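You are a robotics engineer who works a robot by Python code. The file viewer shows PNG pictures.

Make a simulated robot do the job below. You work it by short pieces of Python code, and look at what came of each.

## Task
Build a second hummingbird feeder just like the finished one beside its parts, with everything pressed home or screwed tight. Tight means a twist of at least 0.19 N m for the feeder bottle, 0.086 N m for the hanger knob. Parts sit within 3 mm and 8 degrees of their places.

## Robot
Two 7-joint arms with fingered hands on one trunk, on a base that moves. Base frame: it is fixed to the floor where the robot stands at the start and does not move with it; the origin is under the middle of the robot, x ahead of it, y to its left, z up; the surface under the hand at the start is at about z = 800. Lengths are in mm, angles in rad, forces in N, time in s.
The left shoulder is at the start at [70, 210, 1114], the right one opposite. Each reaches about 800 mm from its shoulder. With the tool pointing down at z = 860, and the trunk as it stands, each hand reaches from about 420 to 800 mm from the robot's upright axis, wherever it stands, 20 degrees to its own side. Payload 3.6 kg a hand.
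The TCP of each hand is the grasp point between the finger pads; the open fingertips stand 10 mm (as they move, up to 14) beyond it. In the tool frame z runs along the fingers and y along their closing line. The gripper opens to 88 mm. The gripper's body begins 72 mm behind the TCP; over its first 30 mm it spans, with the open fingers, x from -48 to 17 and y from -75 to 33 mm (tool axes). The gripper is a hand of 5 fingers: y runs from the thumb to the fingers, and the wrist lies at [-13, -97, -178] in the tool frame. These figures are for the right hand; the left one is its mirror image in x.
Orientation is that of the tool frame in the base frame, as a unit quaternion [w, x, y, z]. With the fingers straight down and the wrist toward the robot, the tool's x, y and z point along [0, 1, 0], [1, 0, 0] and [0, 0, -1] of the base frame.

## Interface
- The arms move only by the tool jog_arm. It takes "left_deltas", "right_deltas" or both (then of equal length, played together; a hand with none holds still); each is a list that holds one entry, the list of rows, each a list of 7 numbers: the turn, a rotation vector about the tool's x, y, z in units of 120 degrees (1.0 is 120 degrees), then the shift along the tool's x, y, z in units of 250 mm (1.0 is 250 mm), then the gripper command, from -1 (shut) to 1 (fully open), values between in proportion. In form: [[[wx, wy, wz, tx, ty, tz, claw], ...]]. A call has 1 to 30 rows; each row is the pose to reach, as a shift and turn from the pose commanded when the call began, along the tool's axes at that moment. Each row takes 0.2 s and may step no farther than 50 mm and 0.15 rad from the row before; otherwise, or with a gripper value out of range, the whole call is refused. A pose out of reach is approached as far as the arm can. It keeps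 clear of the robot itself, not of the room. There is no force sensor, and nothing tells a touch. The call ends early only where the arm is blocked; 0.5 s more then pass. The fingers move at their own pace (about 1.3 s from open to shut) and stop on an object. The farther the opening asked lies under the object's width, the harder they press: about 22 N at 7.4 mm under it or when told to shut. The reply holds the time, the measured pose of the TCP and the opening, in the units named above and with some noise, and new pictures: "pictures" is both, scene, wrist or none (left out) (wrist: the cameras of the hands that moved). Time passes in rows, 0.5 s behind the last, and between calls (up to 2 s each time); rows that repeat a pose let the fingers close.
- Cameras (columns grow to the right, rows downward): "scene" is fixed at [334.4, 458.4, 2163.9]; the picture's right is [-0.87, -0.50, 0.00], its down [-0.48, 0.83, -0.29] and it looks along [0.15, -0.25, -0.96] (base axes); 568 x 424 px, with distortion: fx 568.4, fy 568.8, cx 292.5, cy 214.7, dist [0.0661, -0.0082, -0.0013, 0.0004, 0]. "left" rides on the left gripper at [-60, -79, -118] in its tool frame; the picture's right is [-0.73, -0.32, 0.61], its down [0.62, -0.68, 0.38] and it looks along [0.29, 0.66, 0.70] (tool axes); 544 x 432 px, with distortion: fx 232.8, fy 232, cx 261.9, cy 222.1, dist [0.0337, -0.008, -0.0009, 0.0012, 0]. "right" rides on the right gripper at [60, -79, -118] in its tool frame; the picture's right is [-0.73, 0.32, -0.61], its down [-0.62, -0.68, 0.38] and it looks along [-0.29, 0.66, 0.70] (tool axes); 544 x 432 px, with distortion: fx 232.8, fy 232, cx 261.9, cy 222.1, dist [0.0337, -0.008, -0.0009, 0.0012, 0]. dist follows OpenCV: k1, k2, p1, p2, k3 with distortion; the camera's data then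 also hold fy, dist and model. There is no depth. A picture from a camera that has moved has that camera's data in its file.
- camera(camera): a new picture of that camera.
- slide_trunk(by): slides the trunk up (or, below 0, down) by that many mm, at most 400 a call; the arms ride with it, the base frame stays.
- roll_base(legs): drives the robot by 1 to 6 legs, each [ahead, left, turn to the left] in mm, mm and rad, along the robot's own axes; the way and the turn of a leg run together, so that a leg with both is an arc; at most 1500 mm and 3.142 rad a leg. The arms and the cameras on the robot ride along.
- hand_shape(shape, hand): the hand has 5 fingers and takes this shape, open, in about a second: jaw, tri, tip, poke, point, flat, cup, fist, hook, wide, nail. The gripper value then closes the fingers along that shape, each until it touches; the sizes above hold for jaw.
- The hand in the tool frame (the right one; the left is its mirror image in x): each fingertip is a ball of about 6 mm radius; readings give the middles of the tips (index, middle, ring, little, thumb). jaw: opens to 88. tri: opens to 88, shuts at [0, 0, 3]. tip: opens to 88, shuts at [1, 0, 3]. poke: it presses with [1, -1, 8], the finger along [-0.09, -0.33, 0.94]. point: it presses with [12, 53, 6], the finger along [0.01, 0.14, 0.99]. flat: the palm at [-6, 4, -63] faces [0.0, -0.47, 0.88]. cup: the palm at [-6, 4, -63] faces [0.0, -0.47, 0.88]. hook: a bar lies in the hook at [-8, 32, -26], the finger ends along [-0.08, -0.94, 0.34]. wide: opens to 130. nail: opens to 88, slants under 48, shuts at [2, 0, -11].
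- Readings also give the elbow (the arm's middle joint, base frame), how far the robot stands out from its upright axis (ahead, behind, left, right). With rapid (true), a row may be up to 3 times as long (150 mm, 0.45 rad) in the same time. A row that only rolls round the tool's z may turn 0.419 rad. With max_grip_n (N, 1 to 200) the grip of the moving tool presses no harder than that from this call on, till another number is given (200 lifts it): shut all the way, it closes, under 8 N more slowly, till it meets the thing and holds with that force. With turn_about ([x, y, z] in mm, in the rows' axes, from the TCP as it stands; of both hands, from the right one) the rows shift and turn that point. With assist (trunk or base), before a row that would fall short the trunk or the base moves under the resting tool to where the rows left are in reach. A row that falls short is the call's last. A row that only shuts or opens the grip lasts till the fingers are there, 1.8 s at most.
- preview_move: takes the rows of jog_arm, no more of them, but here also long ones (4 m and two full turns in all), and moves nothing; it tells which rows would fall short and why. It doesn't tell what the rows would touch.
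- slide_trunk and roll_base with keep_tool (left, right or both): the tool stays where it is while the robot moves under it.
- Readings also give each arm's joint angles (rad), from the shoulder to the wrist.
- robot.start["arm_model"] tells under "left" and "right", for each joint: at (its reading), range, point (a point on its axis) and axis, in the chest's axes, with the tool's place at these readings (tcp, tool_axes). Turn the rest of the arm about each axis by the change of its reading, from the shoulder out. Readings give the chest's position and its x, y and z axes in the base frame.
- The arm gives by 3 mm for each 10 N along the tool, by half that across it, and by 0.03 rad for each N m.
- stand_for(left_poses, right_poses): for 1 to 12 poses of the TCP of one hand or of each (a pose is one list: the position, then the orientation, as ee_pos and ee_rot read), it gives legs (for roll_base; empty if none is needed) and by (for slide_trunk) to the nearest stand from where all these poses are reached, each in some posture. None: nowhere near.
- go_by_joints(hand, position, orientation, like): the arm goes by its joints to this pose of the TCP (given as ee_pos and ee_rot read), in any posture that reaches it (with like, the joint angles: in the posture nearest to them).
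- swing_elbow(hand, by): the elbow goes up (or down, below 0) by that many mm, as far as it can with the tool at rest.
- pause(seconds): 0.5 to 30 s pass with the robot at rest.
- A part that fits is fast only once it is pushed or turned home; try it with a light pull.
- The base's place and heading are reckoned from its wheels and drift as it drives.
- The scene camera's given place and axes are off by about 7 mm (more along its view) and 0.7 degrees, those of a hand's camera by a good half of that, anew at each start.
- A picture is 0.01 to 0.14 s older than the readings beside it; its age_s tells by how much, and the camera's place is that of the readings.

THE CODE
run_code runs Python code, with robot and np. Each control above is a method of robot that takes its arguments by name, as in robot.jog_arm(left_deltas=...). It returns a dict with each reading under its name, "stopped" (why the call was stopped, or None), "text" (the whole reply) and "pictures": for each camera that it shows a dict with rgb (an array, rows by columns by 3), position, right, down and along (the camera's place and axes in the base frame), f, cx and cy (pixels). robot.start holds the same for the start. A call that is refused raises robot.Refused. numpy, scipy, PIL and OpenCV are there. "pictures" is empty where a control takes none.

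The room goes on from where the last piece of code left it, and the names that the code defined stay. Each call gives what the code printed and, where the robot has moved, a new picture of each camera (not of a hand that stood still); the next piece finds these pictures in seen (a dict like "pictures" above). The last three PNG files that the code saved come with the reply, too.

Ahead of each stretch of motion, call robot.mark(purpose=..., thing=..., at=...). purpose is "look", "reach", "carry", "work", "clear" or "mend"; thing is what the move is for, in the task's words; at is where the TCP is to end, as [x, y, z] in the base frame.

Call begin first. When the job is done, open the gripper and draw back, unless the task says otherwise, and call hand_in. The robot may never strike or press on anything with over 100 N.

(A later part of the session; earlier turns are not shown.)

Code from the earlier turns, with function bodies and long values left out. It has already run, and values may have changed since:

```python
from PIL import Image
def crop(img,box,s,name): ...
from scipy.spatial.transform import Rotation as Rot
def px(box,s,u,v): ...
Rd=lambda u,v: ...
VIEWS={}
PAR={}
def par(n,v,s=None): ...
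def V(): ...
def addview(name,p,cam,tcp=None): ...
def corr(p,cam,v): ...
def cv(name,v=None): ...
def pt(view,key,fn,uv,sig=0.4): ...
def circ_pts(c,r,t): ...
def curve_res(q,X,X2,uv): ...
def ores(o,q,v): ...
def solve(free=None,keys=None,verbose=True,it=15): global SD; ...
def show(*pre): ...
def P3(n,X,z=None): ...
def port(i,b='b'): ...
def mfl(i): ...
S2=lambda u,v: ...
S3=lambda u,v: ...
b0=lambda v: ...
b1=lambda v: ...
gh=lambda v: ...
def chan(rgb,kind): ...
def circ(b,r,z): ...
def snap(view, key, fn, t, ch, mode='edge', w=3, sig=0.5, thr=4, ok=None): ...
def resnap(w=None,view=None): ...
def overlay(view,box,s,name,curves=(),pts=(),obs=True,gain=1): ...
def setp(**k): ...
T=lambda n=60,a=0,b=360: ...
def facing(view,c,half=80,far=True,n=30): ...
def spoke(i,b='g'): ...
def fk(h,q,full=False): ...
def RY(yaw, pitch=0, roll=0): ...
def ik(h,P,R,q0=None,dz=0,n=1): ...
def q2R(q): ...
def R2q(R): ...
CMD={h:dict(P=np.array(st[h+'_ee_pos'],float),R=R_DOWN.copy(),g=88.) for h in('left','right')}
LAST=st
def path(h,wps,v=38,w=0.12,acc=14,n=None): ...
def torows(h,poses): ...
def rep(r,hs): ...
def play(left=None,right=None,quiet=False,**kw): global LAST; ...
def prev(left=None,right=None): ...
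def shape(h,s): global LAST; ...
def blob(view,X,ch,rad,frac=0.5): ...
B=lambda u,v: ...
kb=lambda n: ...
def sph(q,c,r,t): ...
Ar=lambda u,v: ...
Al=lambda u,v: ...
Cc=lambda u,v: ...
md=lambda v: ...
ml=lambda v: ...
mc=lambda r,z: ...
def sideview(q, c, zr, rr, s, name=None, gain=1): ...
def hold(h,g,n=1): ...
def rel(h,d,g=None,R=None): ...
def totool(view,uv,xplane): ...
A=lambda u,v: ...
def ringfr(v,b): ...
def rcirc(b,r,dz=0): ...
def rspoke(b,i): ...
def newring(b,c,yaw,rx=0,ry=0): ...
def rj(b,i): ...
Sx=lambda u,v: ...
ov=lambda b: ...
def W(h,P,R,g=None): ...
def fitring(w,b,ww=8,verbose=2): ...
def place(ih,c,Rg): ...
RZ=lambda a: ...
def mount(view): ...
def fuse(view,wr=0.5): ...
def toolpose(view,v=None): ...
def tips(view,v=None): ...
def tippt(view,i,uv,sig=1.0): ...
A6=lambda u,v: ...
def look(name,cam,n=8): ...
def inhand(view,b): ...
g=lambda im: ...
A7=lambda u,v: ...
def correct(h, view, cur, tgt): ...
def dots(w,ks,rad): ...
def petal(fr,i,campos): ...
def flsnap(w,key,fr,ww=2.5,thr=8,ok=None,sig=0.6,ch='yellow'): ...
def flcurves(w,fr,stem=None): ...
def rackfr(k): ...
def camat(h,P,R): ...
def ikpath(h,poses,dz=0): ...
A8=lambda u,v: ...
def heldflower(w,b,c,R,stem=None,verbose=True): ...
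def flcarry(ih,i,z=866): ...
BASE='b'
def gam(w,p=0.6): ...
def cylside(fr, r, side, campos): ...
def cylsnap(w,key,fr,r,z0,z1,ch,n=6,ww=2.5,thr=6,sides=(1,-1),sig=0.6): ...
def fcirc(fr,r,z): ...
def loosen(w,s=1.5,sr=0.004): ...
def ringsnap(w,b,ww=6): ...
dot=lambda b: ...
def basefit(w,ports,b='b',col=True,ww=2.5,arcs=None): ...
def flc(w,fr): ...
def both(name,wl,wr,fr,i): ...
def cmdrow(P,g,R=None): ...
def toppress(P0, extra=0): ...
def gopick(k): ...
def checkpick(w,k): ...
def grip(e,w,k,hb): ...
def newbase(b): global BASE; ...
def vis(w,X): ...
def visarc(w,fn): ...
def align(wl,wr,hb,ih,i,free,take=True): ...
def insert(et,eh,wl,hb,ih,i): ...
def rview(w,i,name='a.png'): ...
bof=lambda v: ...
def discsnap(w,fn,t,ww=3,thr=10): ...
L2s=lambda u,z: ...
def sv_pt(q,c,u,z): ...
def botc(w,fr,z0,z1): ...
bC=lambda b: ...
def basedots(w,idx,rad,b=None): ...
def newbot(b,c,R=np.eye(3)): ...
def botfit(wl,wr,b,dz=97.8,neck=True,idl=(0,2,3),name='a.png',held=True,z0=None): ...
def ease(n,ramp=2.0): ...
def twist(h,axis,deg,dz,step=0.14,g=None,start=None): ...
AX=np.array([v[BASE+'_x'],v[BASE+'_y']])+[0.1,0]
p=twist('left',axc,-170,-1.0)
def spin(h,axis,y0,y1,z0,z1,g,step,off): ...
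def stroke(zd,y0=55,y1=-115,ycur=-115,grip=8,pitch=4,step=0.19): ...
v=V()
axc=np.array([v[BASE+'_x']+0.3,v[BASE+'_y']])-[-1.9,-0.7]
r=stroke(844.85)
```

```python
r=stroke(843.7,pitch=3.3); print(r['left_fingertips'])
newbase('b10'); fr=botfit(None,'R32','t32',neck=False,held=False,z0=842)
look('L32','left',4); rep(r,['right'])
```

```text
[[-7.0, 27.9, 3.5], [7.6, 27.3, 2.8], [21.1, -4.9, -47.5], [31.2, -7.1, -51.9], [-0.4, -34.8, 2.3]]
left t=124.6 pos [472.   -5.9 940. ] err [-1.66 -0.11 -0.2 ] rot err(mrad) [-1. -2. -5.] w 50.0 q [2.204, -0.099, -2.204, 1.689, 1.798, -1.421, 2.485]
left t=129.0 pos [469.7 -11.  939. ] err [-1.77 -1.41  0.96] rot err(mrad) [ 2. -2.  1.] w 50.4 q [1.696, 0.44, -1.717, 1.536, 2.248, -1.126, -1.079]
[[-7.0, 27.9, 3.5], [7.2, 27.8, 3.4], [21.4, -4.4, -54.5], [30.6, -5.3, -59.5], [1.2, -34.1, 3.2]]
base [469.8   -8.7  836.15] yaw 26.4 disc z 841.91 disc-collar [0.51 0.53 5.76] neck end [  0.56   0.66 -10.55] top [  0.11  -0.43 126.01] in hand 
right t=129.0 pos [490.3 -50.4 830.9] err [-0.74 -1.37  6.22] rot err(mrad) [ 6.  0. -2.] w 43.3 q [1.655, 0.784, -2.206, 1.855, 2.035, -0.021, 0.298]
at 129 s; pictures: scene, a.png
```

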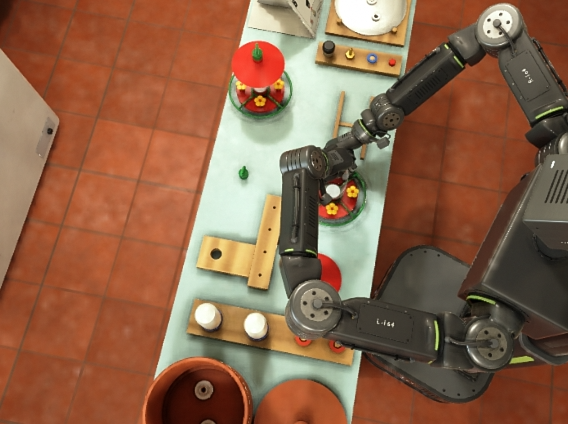

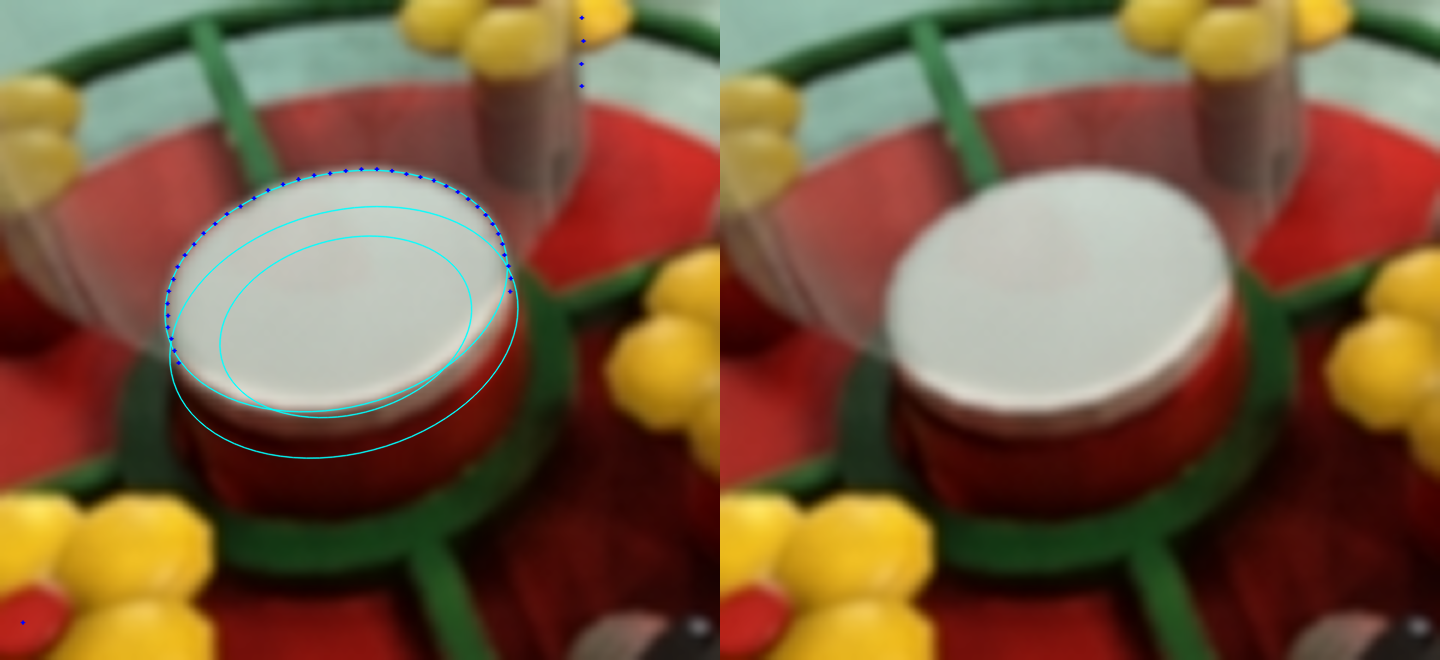

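```python
v=V(); axc=np.array([v[BASE+'_x']+0.3,v[BASE+'_y']+0.3])-[-1.8,-0.7]
r=stroke(842.1,y1=-60,pitch=3.3); print(r['left_fingertips'])
newbase('b11'); fr=botfit(None,'R33','t33',neck=False,held=False,z0=841)
look('L33','left',4); rep(r,['right'])
```

```text
[[-6.7, 29.7, 3.2], [7.0, 29.2, 3.0], [21.2, -5.7, -51.9], [30.7, -7.5, -56.8], [0.1, -33.1, 3.7]]
left t=135.3 pos [471.3  -8.  939.5] err [-1.86 -2.1   0.9 ] rot err(mrad) [-1. -4. -0.] w 48.8 q [2.203, -0.103, -2.206, 1.689, 1.798, -1.417, 2.491]
left t=138.5 pos [471.3  -9.8 937.9] err [-1.7  -0.19  0.95] rot err(mrad) [ 2. -6. -2.] w 48.1 q [2.061, 0.476, -2.128, 1.946, 1.606, -0.525, 0.429]
[[-6.7, 29.7, 3.2], [8.3, 28.9, 3.1], [21.0, -5.4, -54.2], [31.5, -4.7, -59.4], [0.1, -32.8, 2.0]]
   ('R33', 'bots1') rms 1.65 8
base [469.61  -9.12 836.15] yaw 26.5 disc z 841.11 disc-collar [0.38 0.47 4.96] neck end [  0.39   0.56 -11.35] top [  0.29  -0.19 125.21] in hand 
right t=138.5 pos [490.  -50.7 830.8] err [-1.04 -1.67  6.12] rot err(mrad) [2. 5. 0.] w 43.6 q [1.651, 0.785, -2.199, 1.854, 2.035, -0.031, 0.297]
at 138 s; pictures: scene, left, a.png
```

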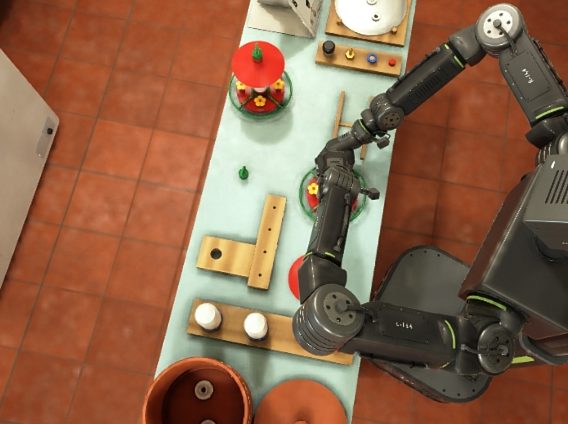

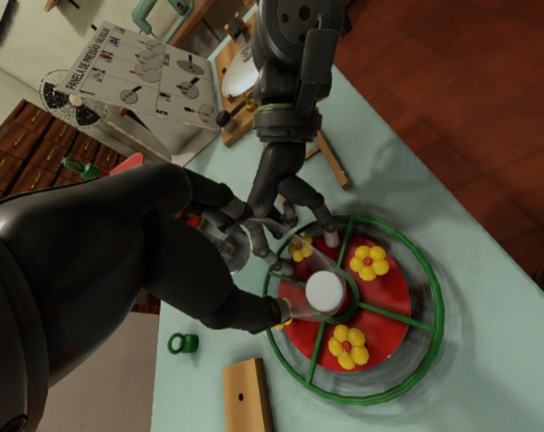

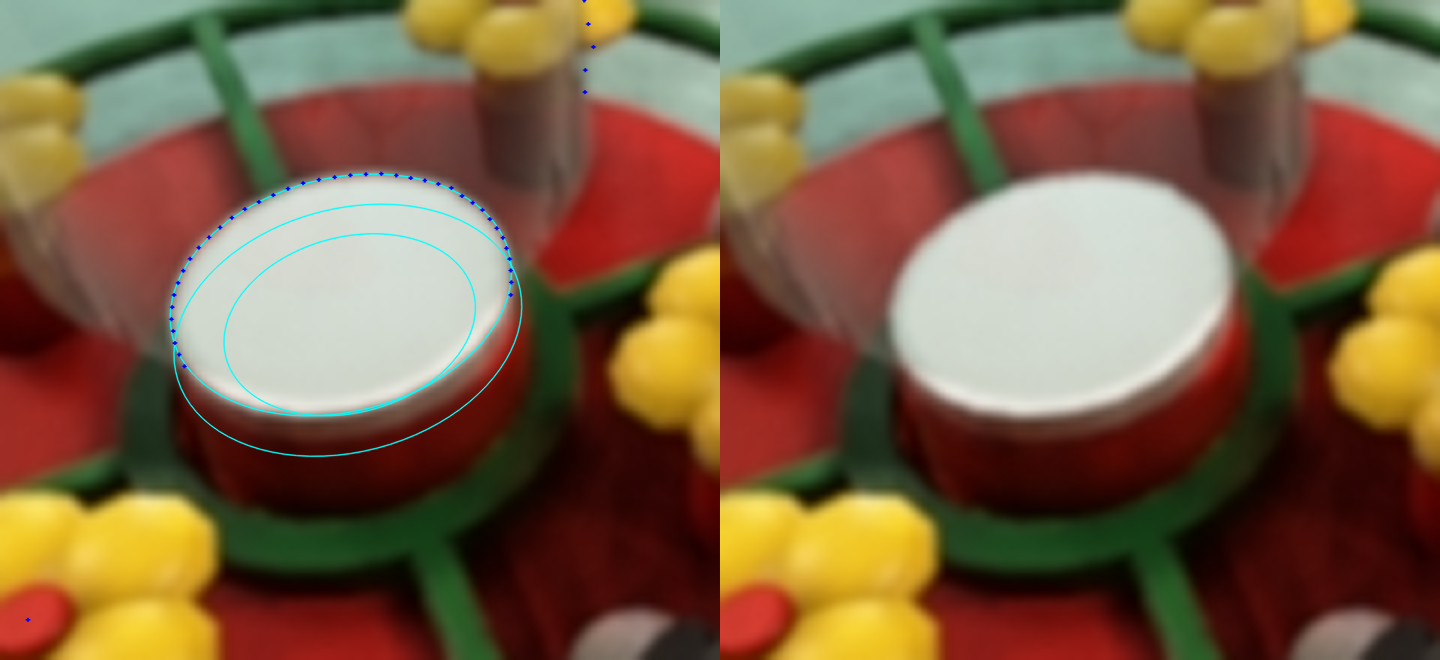

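```python
def cont(y0,y1,dz=None,step=0.17):
    z=CMD['left']['P'][2]; dz=-3.3*(y0-y1)/360 if dz is None else dz
    r=play(left=spin('left',axc,y0,y1,z,z+dz,0,step,2.2)); print(r['left_fingertips']); return r
r=cont(-60,-115)
newbase('b12'); fr=botfit(None,'R34','t34',neck=False,held=False,z0=840.5)
look('L34','left',4); rep(r,['right'])
Image.fromarray(np.vstack([np.hstack([overlay(w,(190,200,310,345),4,None,gain=1.5,obs=False) for w in ws]) for ws in(('L29','L30','L31'),('L32','L33','L34'))])).save('b.png')
```

```text
left t=140.5 pos [469.  -10.9 937.6] err [-1.97 -1.2   1.16] rot err(mrad) [-5. -3.  1.] w 48.0 q [1.679, 0.445, -1.703, 1.539, 2.229, -1.124, -1.077]
[[-6.7, 29.7, 3.2], [8.3, 28.9, 3.1], [21.0, -5.4, -54.2], [31.5, -4.7, -59.4], [0.1, -32.8, 2.0]]
   ('R34', 'bots-1') rms 1.57 8
base [469.38  -9.29 836.15] yaw 26.7 disc z 840.67 disc-collar [0.4  0.31 4.52] neck end [  0.45   0.43 -11.79] top [ -0.    -0.57 124.77] in hand 
right t=140.5 pos [489.9 -50.9 831.2] err [-1.14 -1.87  6.52] rot err(mrad) [2. 5. 0.] w 42.2 q [1.646, 0.785, -2.196, 1.852, 2.033, -0.033, 0.297]
at 140 s; pictures: scene, left, a.png, b.png
```

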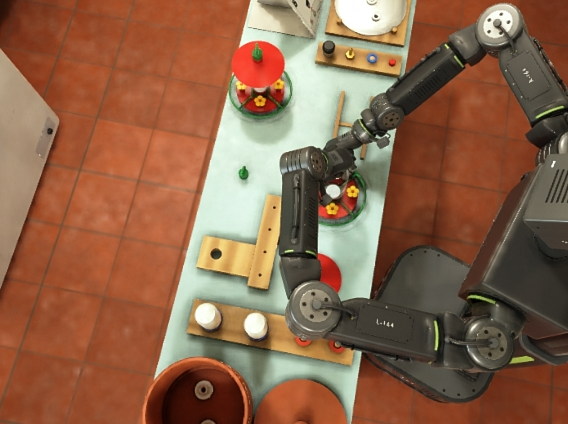

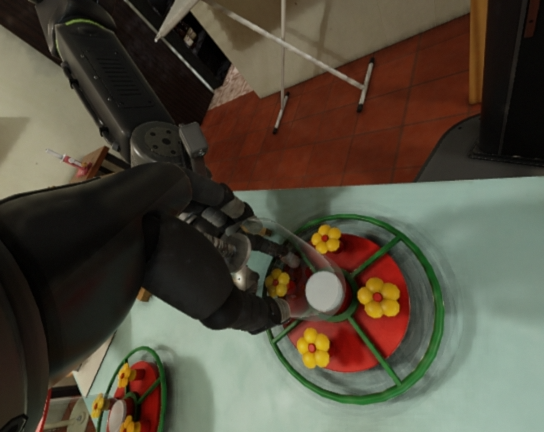

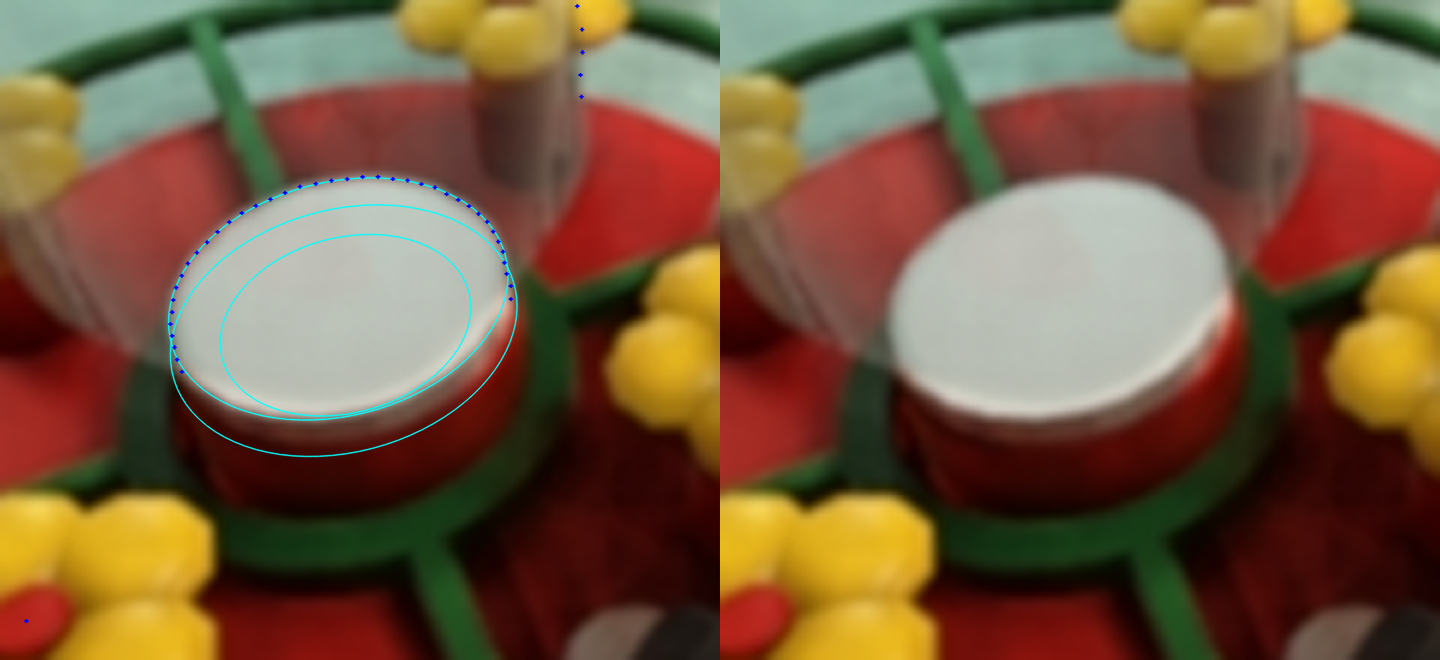

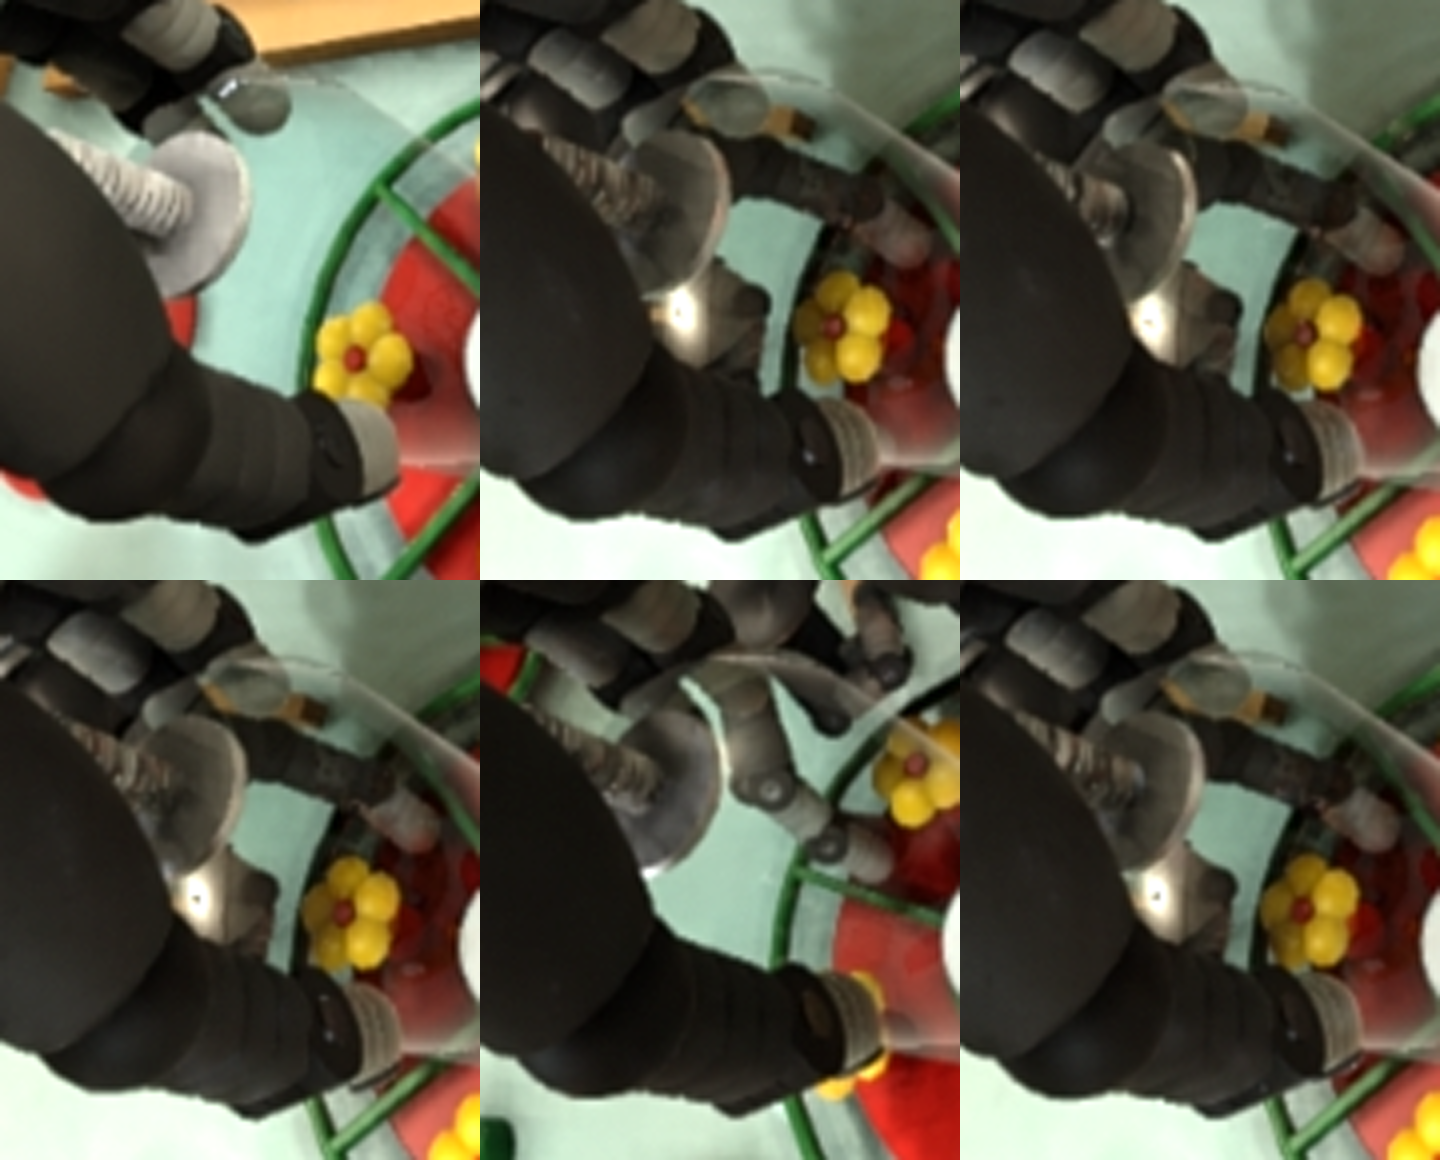

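```python
v=V(); axc=np.array([v[BASE+'_x']+0.4,v[BASE+'_y']+0.3])-[-1.8,-0.8]
r=stroke(840.7,y1=-20,pitch=3.3,grip=10); print(r['left_fingertips'])
NB=[13]
def gauge(tag,z0=840):
    newbase('b%d'%NB[0]); NB[0]+=1; botfit(None,'R'+tag,'t'+tag,neck=False,held=False,z0=z0); look('L'+tag,'left',4); rep(LAST,['right'])
    print('fused yaw err (mrad) %.1f'%(1000*Rot.from_matrix(VIEWS['L'+tag]['R']@CMD['left']['R'].T).as_rotvec()[2]), 'right tips',LAST['right_fingertips'][1],LAST['right_fingertips'][4])
gauge('35')
```

```text
[[-6.6, 29.8, 3.2], [8.3, 28.9, 3.1], [20.8, -5.9, -51.6], [30.2, -6.0, -55.3], [0.4, -31.9, 1.6]]
left t=146.3 pos [470.2  -7.6 937.4] err [-2.64 -1.21  0.2 ] rot err(mrad) [-3. -3. -5.] w 48.0 q [2.203, -0.105, -2.208, 1.689, 1.799, -1.412, 2.487]
left t=148.8 pos [473.3 -10.6 935.9] err [-0.35 -1.66 -0.01] rot err(mrad) [ 3. -8. 14.] w 48.1 q [2.135, 0.326, -2.145, 2.056, 1.143, -0.894, 1.599]
[[-7.5, 31.9, 2.3], [9.8, 31.1, 2.6], [22.4, -3.5, -54.1], [30.8, -4.3, -58.9], [-4.1, -28.6, 2.3]]
   ('R35', 'pfd1') rms 5.34 [-0.33  7.54]
   ('R35', 'pfd2') rms 2.61 [-3.64 -0.58]
   ('R35', 'pfd3') rms 9.15 [12.25 -4.16]
   ('R35', 'bots1') rms 1.67 6
base [468.91 -12.8  836.15] yaw 25.6 disc z 846.10 disc-collar [1.77 3.72 9.95] neck end [ 1.92  3.76 -6.36] top [  0.72   3.44 130.2 ] in hand 
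right t=148.8 pos [489.9 -51.3 832. ] err [-1.14 -2.27  7.32] rot err(mrad) [ 2.  3. -4.] w 43.9 q [1.651, 0.784, -2.204, 1.855, 2.035, -0.026, 0.298]
fused yaw err (mrad) 12.0 right tips [-6.8, 25.1, 3.0] [0.9, -30.9, 2.7]
at 149 s; pictures: scene, left, a.png
```

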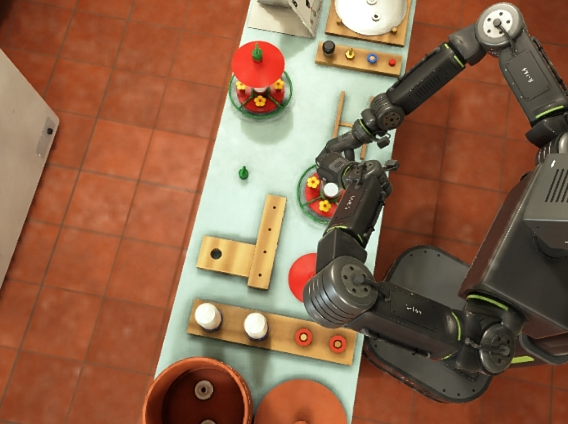

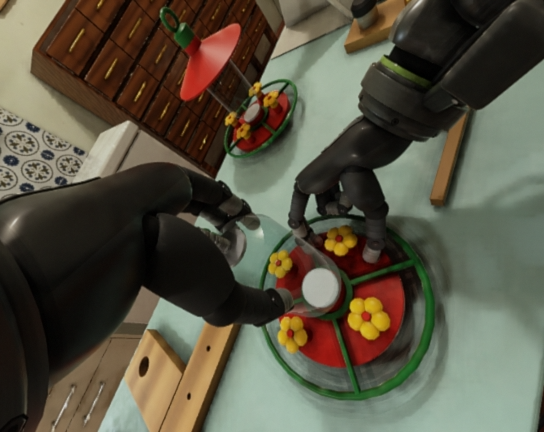

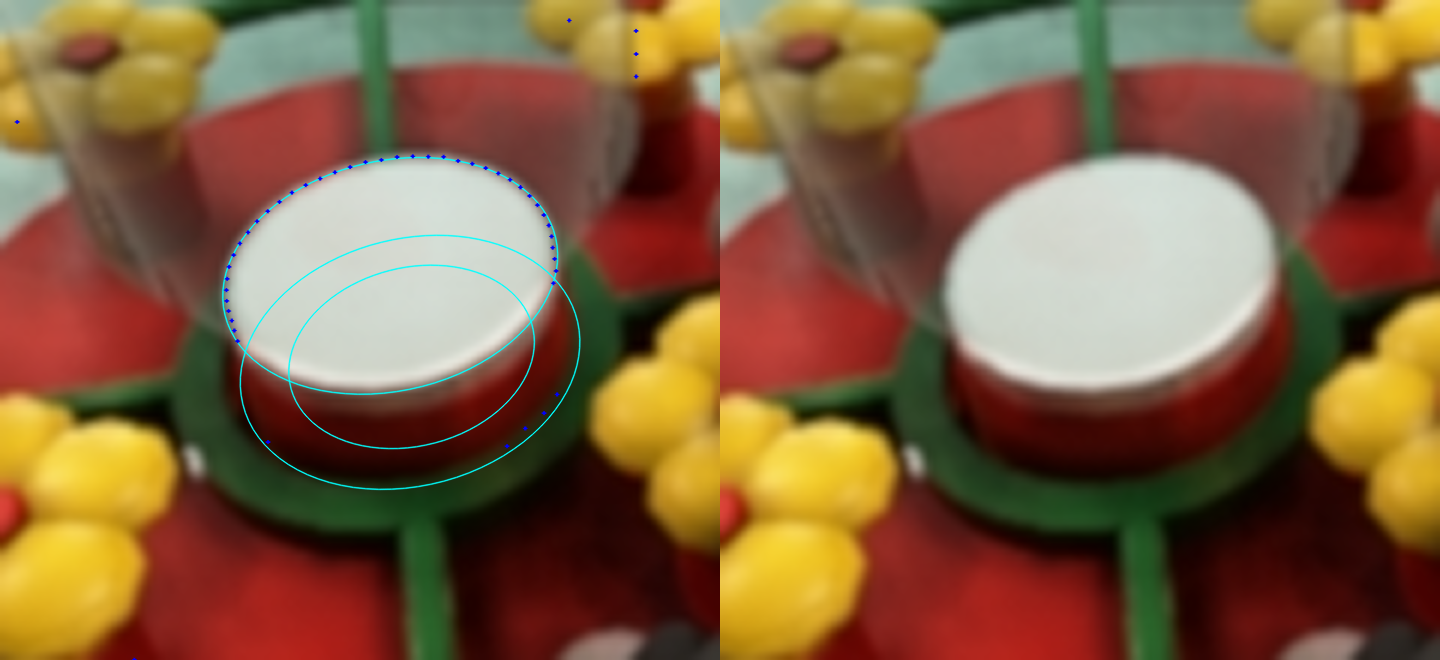

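```python
robot.mark(purpose='clear',thing='feeder bottle',at=[471,-8,1005])
r=play(left=hold('left',78,1)); print(r['left_fingertips']); rep(r,['right']); print(r['right_fingertips'])
look('L36','left'); look('R36','right'); look('S36','scene')
crop(VIEWS['L36']['p']['rgb'],(220,180,460,420),5,'a.png'); crop(VIEWS['R36']['p']['rgb'],(40,150,340,420),4,'b.png')
```

```text
left t=150.6 pos [470.8  -9.8 935.2] err [-2.85 -0.86 -0.71] rot err(mrad) [ 2. -3.  1.] w 77.4 q [2.133, 0.328, -2.147, 2.056, 1.147, -0.885, 1.588]
[[-6.9, 45.1, 3.1], [8.3, 44.8, 3.0], [21.0, -6.2, -47.2], [30.7, -6.6, -51.8], [0.3, -46.1, 2.5]]
right t=150.6 pos [490.5 -49.2 831.7] err [-0.54 -0.17  7.02] rot err(mrad) [ 2.  2. -1.] w 43.7 q [1.642, 0.785, -2.194, 1.85, 2.033, -0.033, 0.295]
[[7.1, 26.1, 3.2], [-7.0, 30.4, 2.4], [-21.2, -5.8, -46.8], [-30.6, -7.4, -51.8], [0.1, -27.4, 1.6]]
at 151 s; pictures: scene, left, a.png, b.png
```

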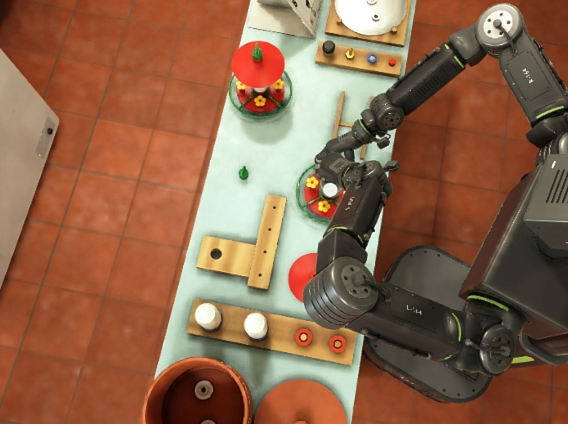

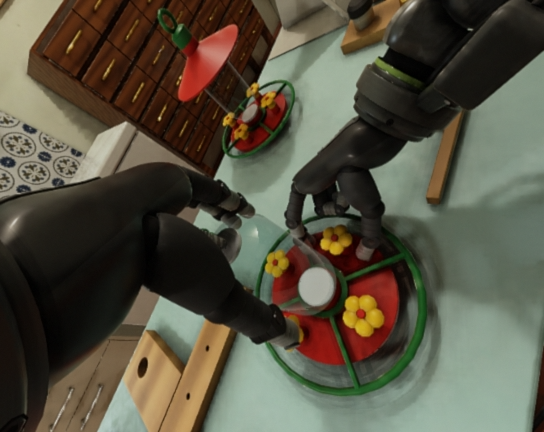

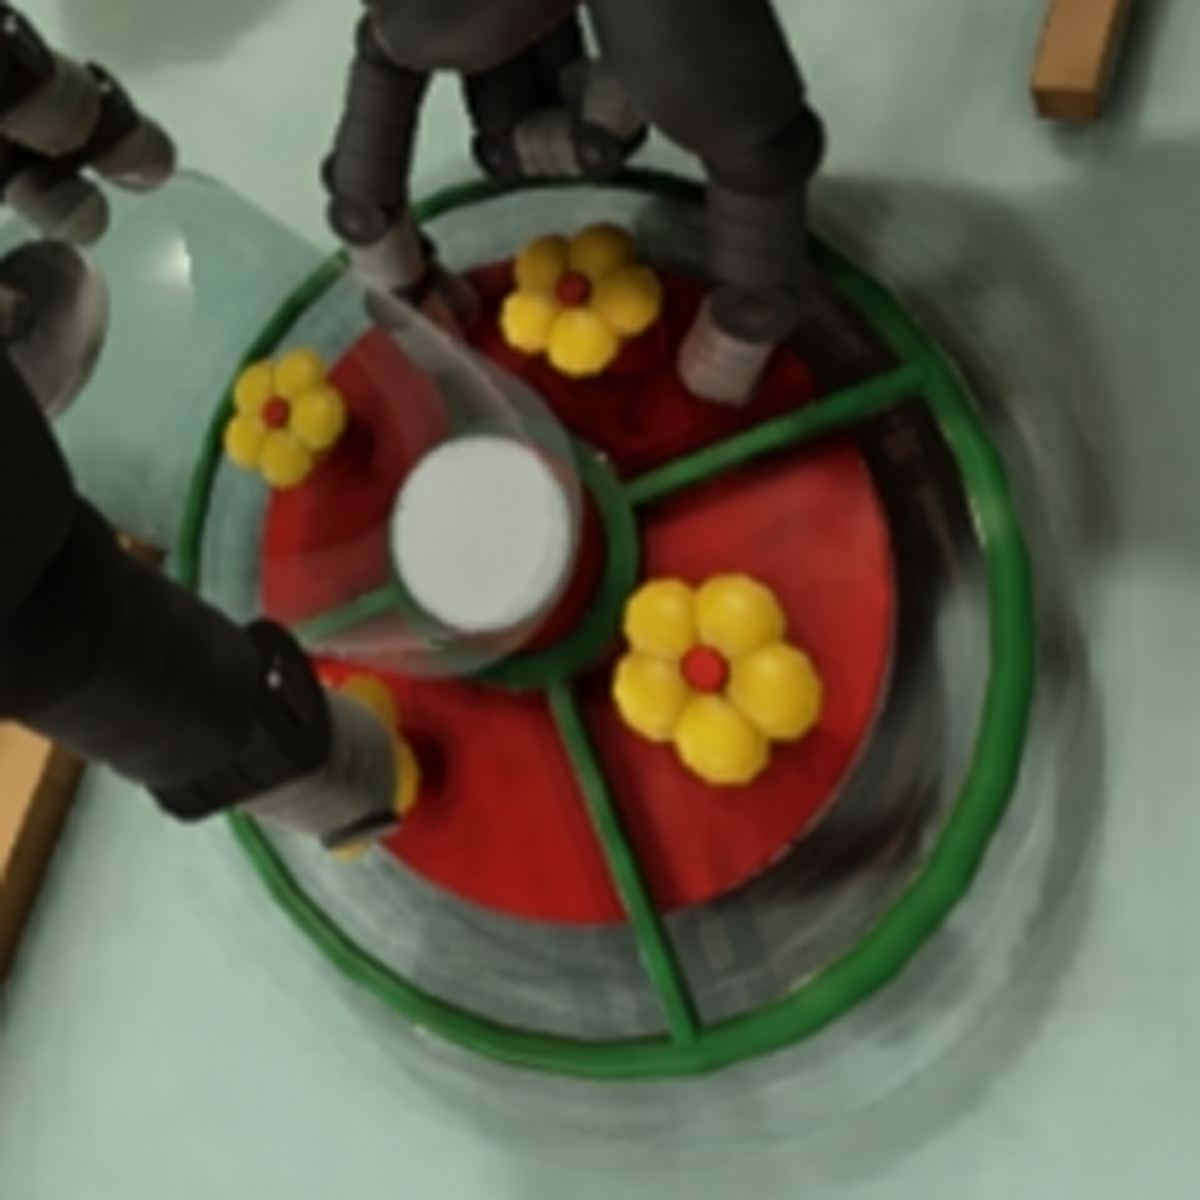

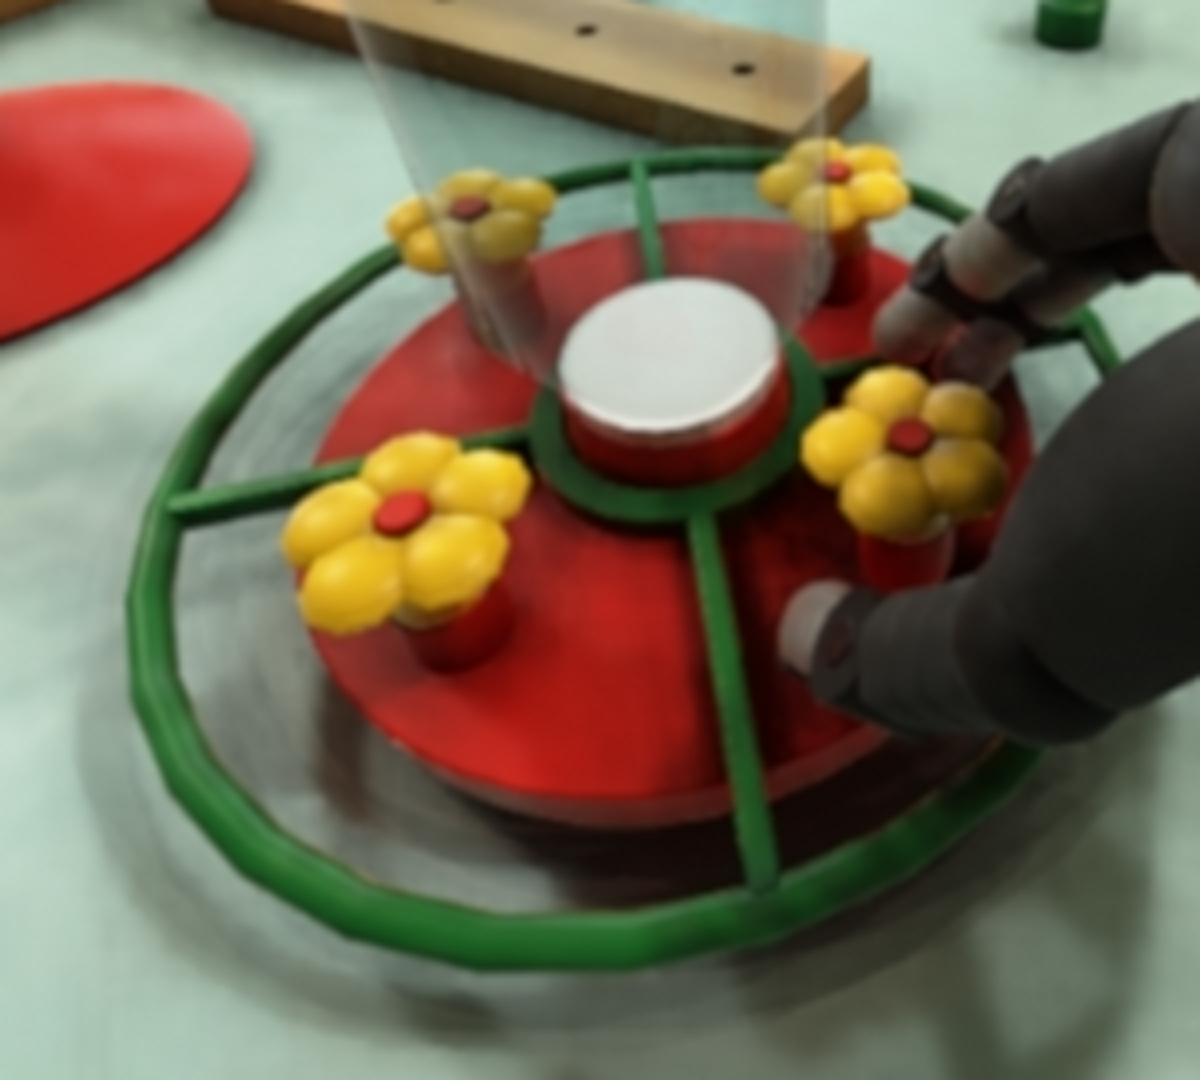

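```python
Aa=lambda u,v: px((220,180),5,u,v); Bb=lambda u,v: px((40,150),4,u,v)
def freshbase(b,x,y,yaw):
    global BASE
    par(b+'_x',x,8); par(b+'_y',y,8); par(b+'_yaw',yaw,0.3); BASE=b
freshbase('c1',475,-8,0.27)
fd=lambda i:(lambda v,b=BASE:port(i,b)(v)*[1,1,0]+[0,0,850.6])
for w,d in(('L36',{0:Aa(275,411),2:Aa(704,670),3:Aa(573,288)}),('R36',{0:Bb(838,173),1:Bb(468,208),2:Bb(402,512),3:Bb(909,436)})):
    loosen(w,0.7,0.003)
    for i,u in d.items(): pt(w,'pfd%d'%i,fd(i),u,0.4)
ks=lambda k:k[0] in('L36','R36','S36'); fl=lambda n:n.startswith(('L36_','R36_','c1_','g36_','t36_'))
solve(free=fl,keys=ks); v=V()
newring('g36',(v['c1_x'],v['c1_y'],824.8),v['c1_yaw']-np.pi/4)
for n,s in(('rx',.02),('ry',.02),('z',2),('yaw',.2),('x',2),('y',2)): PAR['g36_'+n][2]=s
fr=newbot('t36',(v['c1_x'],v['c1_y'],840.3))
for it in range(3):
    c=fr(V())[0]
    for w in('L36','R36'):
        ringsnap(w,'g36',8); [snap(w,'sp%d'%i,rspoke('g36',i),np.linspace(36,74,10),'green','ridge',8,thr=2) for i in((2,3) if w=='L36' else (1,3))]
        snap(w,'disc',fcirc(fr,'d_discRl' if w=='L36' else 'd_discRr',0),facing(w,c,110),'B','edge',3,0.5,8)
    snap('L36','top',fcirc(fr,'d_topR','d_botH'),facing('L36',c,25,n=10)-np.radians(60),'B','edge',3,0.7,3)
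    solve(free=fl,keys=ks,verbose=2 if it==2 else False)
show('c1','g36','t36'); v=V(); print('base yaw',np.degrees(v['c1_yaw']),'spokes',np.degrees(v['g36_yaw']-v['c1_yaw']))
X=tips('R36')[[0,1,4]]-[v['c1_x'],v['c1_y'],0]; print('right tips r,ang,z',np.c_[np.hypot(X[:,0],X[:,1]),np.degrees(np.arctan2(X[:,1],X[:,0])-v['c1_yaw']),X[:,2]])
a=sideview(cv('R36'),(v['m_x'],v['m_y']),(800,900),60,6,None,1.3); b=sideview(cv('R36'),(v['c1_x'],v['c1_y']),(800,900),60,6,None,1.2)
c_=sideview(cv('R4'),(v['m_x'],v['m_y']),(800,900),60,6,None,1.3); d_=sideview(cv('L36'),(v['m_x'],v['m_y']),(800,900),60,6,None,1.5)
Image.fromarray(np.vstack([np.hstack([a,b]),np.hstack([c_,d_])])).save('a.png')
```

```text
('L36', 'ring') rms 1.15 67
c1_x=477.8(0.5); c1_y=-8.6(0.5); c1_yaw=0.1689(0.0035); g36_x=478.5(0.5); g36_y=-7.0(0.5); g36_z=825.0(0.3); g36_yaw=-0.5216(0.0025); g36_rx=0.0053(0.0037); g36_ry=-0.0033(0.0032); t36_x=478.0(0.5); t36_y=-8.3(0.5); t36_z=840.8(0.3); t36_yaw=0.0000(0.0000); t36_rx=0.0205(0.0061); t36_ry=0.0030(0.0076)
base yaw 9.678863440527202 spokes -39.56398165682936
right tips r,ang,z [[  40.2   -45.35  836.55]
 [  52.49  -46.69  828.44]
 [  53.03 -113.69  828.82]]
at 151 s; pictures: a.png
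```

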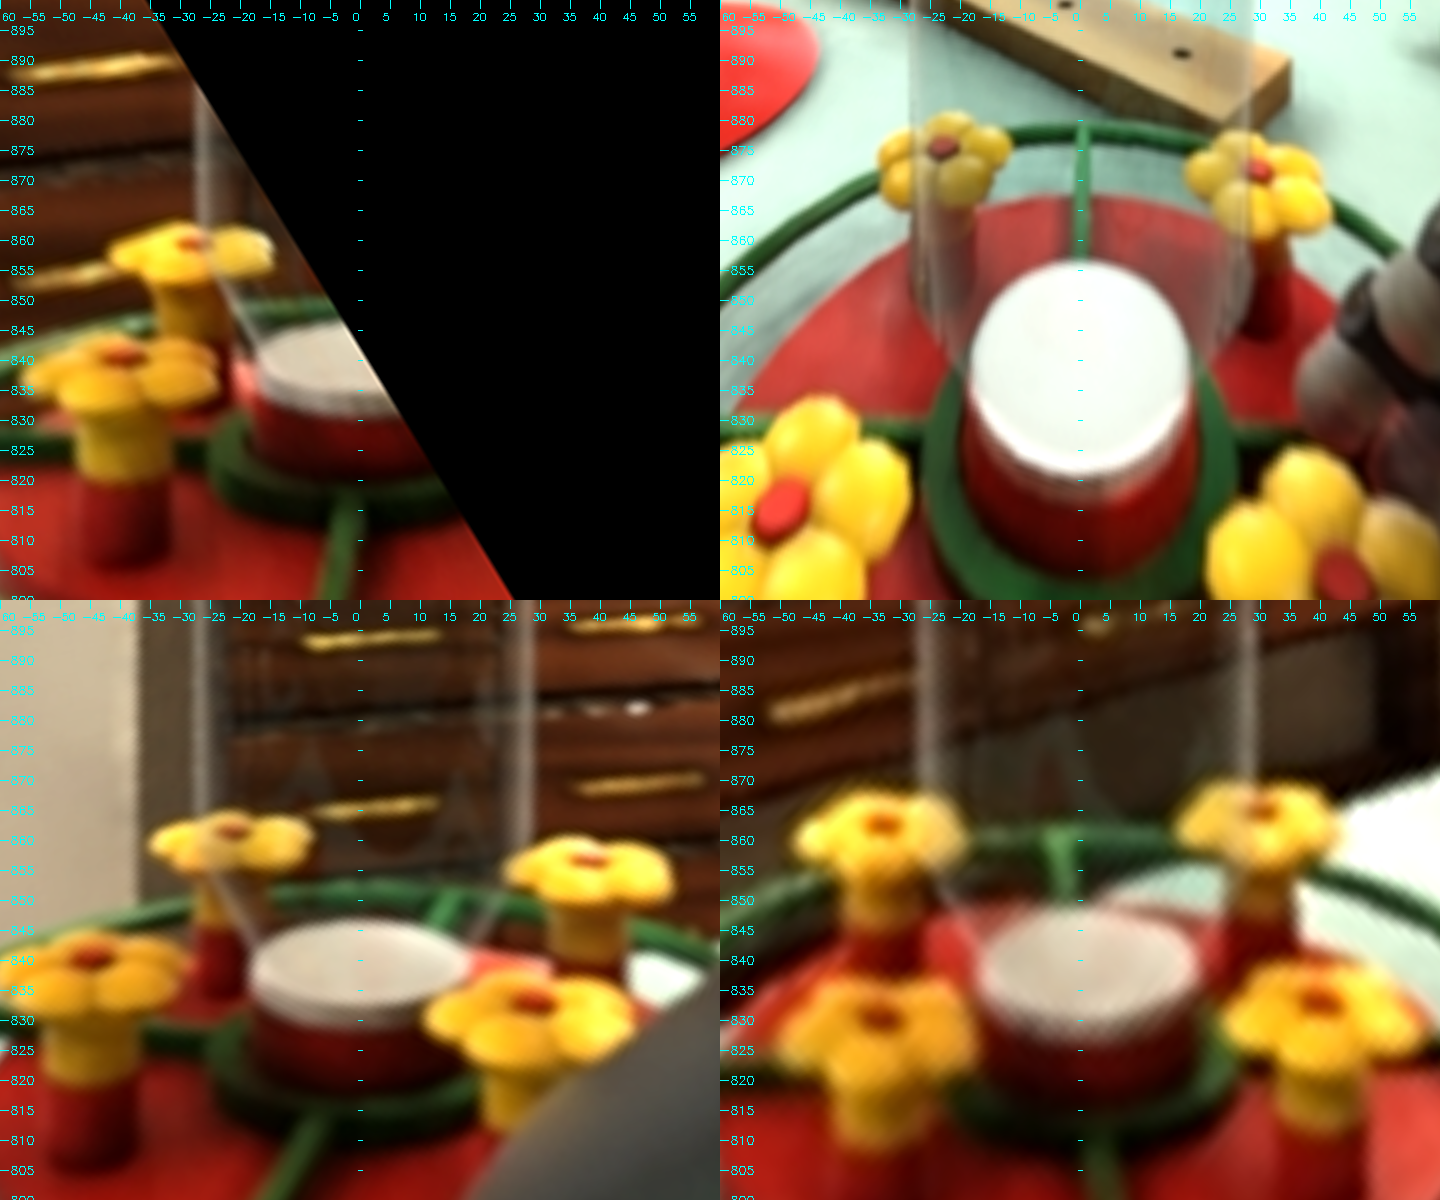

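```python
r=play(left=path('left',[W('left',(476,-8,955),RY(-20),78),W('left',(477.5,-8,1012),RY(-20),60)],v=28,acc=11))
look('L37','left')
overlay('L37',(200,200,440,420),5,'a.png',[fcirc(fr,'d_discRl',0),fcirc(fr,'d_topR','d_botH'),fcirc(fr,3.8,145.5)],gain=1.3)
v=V(); a=sideview(cv('R36'),(v['r_x'],v['r_y']),(795,850),70,9,None,1.2); b=sideview(cv('R10'),(v['r_x'],v['r_y']),(795,850),70,9,None,1.2)
Image.fromarray(np.vstack([a,b])).save('b.png')
```

```text
left t=152.5 pos [ 477.3   -7.4 1011.4] err [-1.6 -0.1 -0.3] rot err(mrad) [ 2. -2.  2.] w 58.0 q [2.279, 0.374, -2.072, 2.005, 1.424, -0.909, 1.368]
at 152 s; pictures: scene, left, a.png, b.png
```

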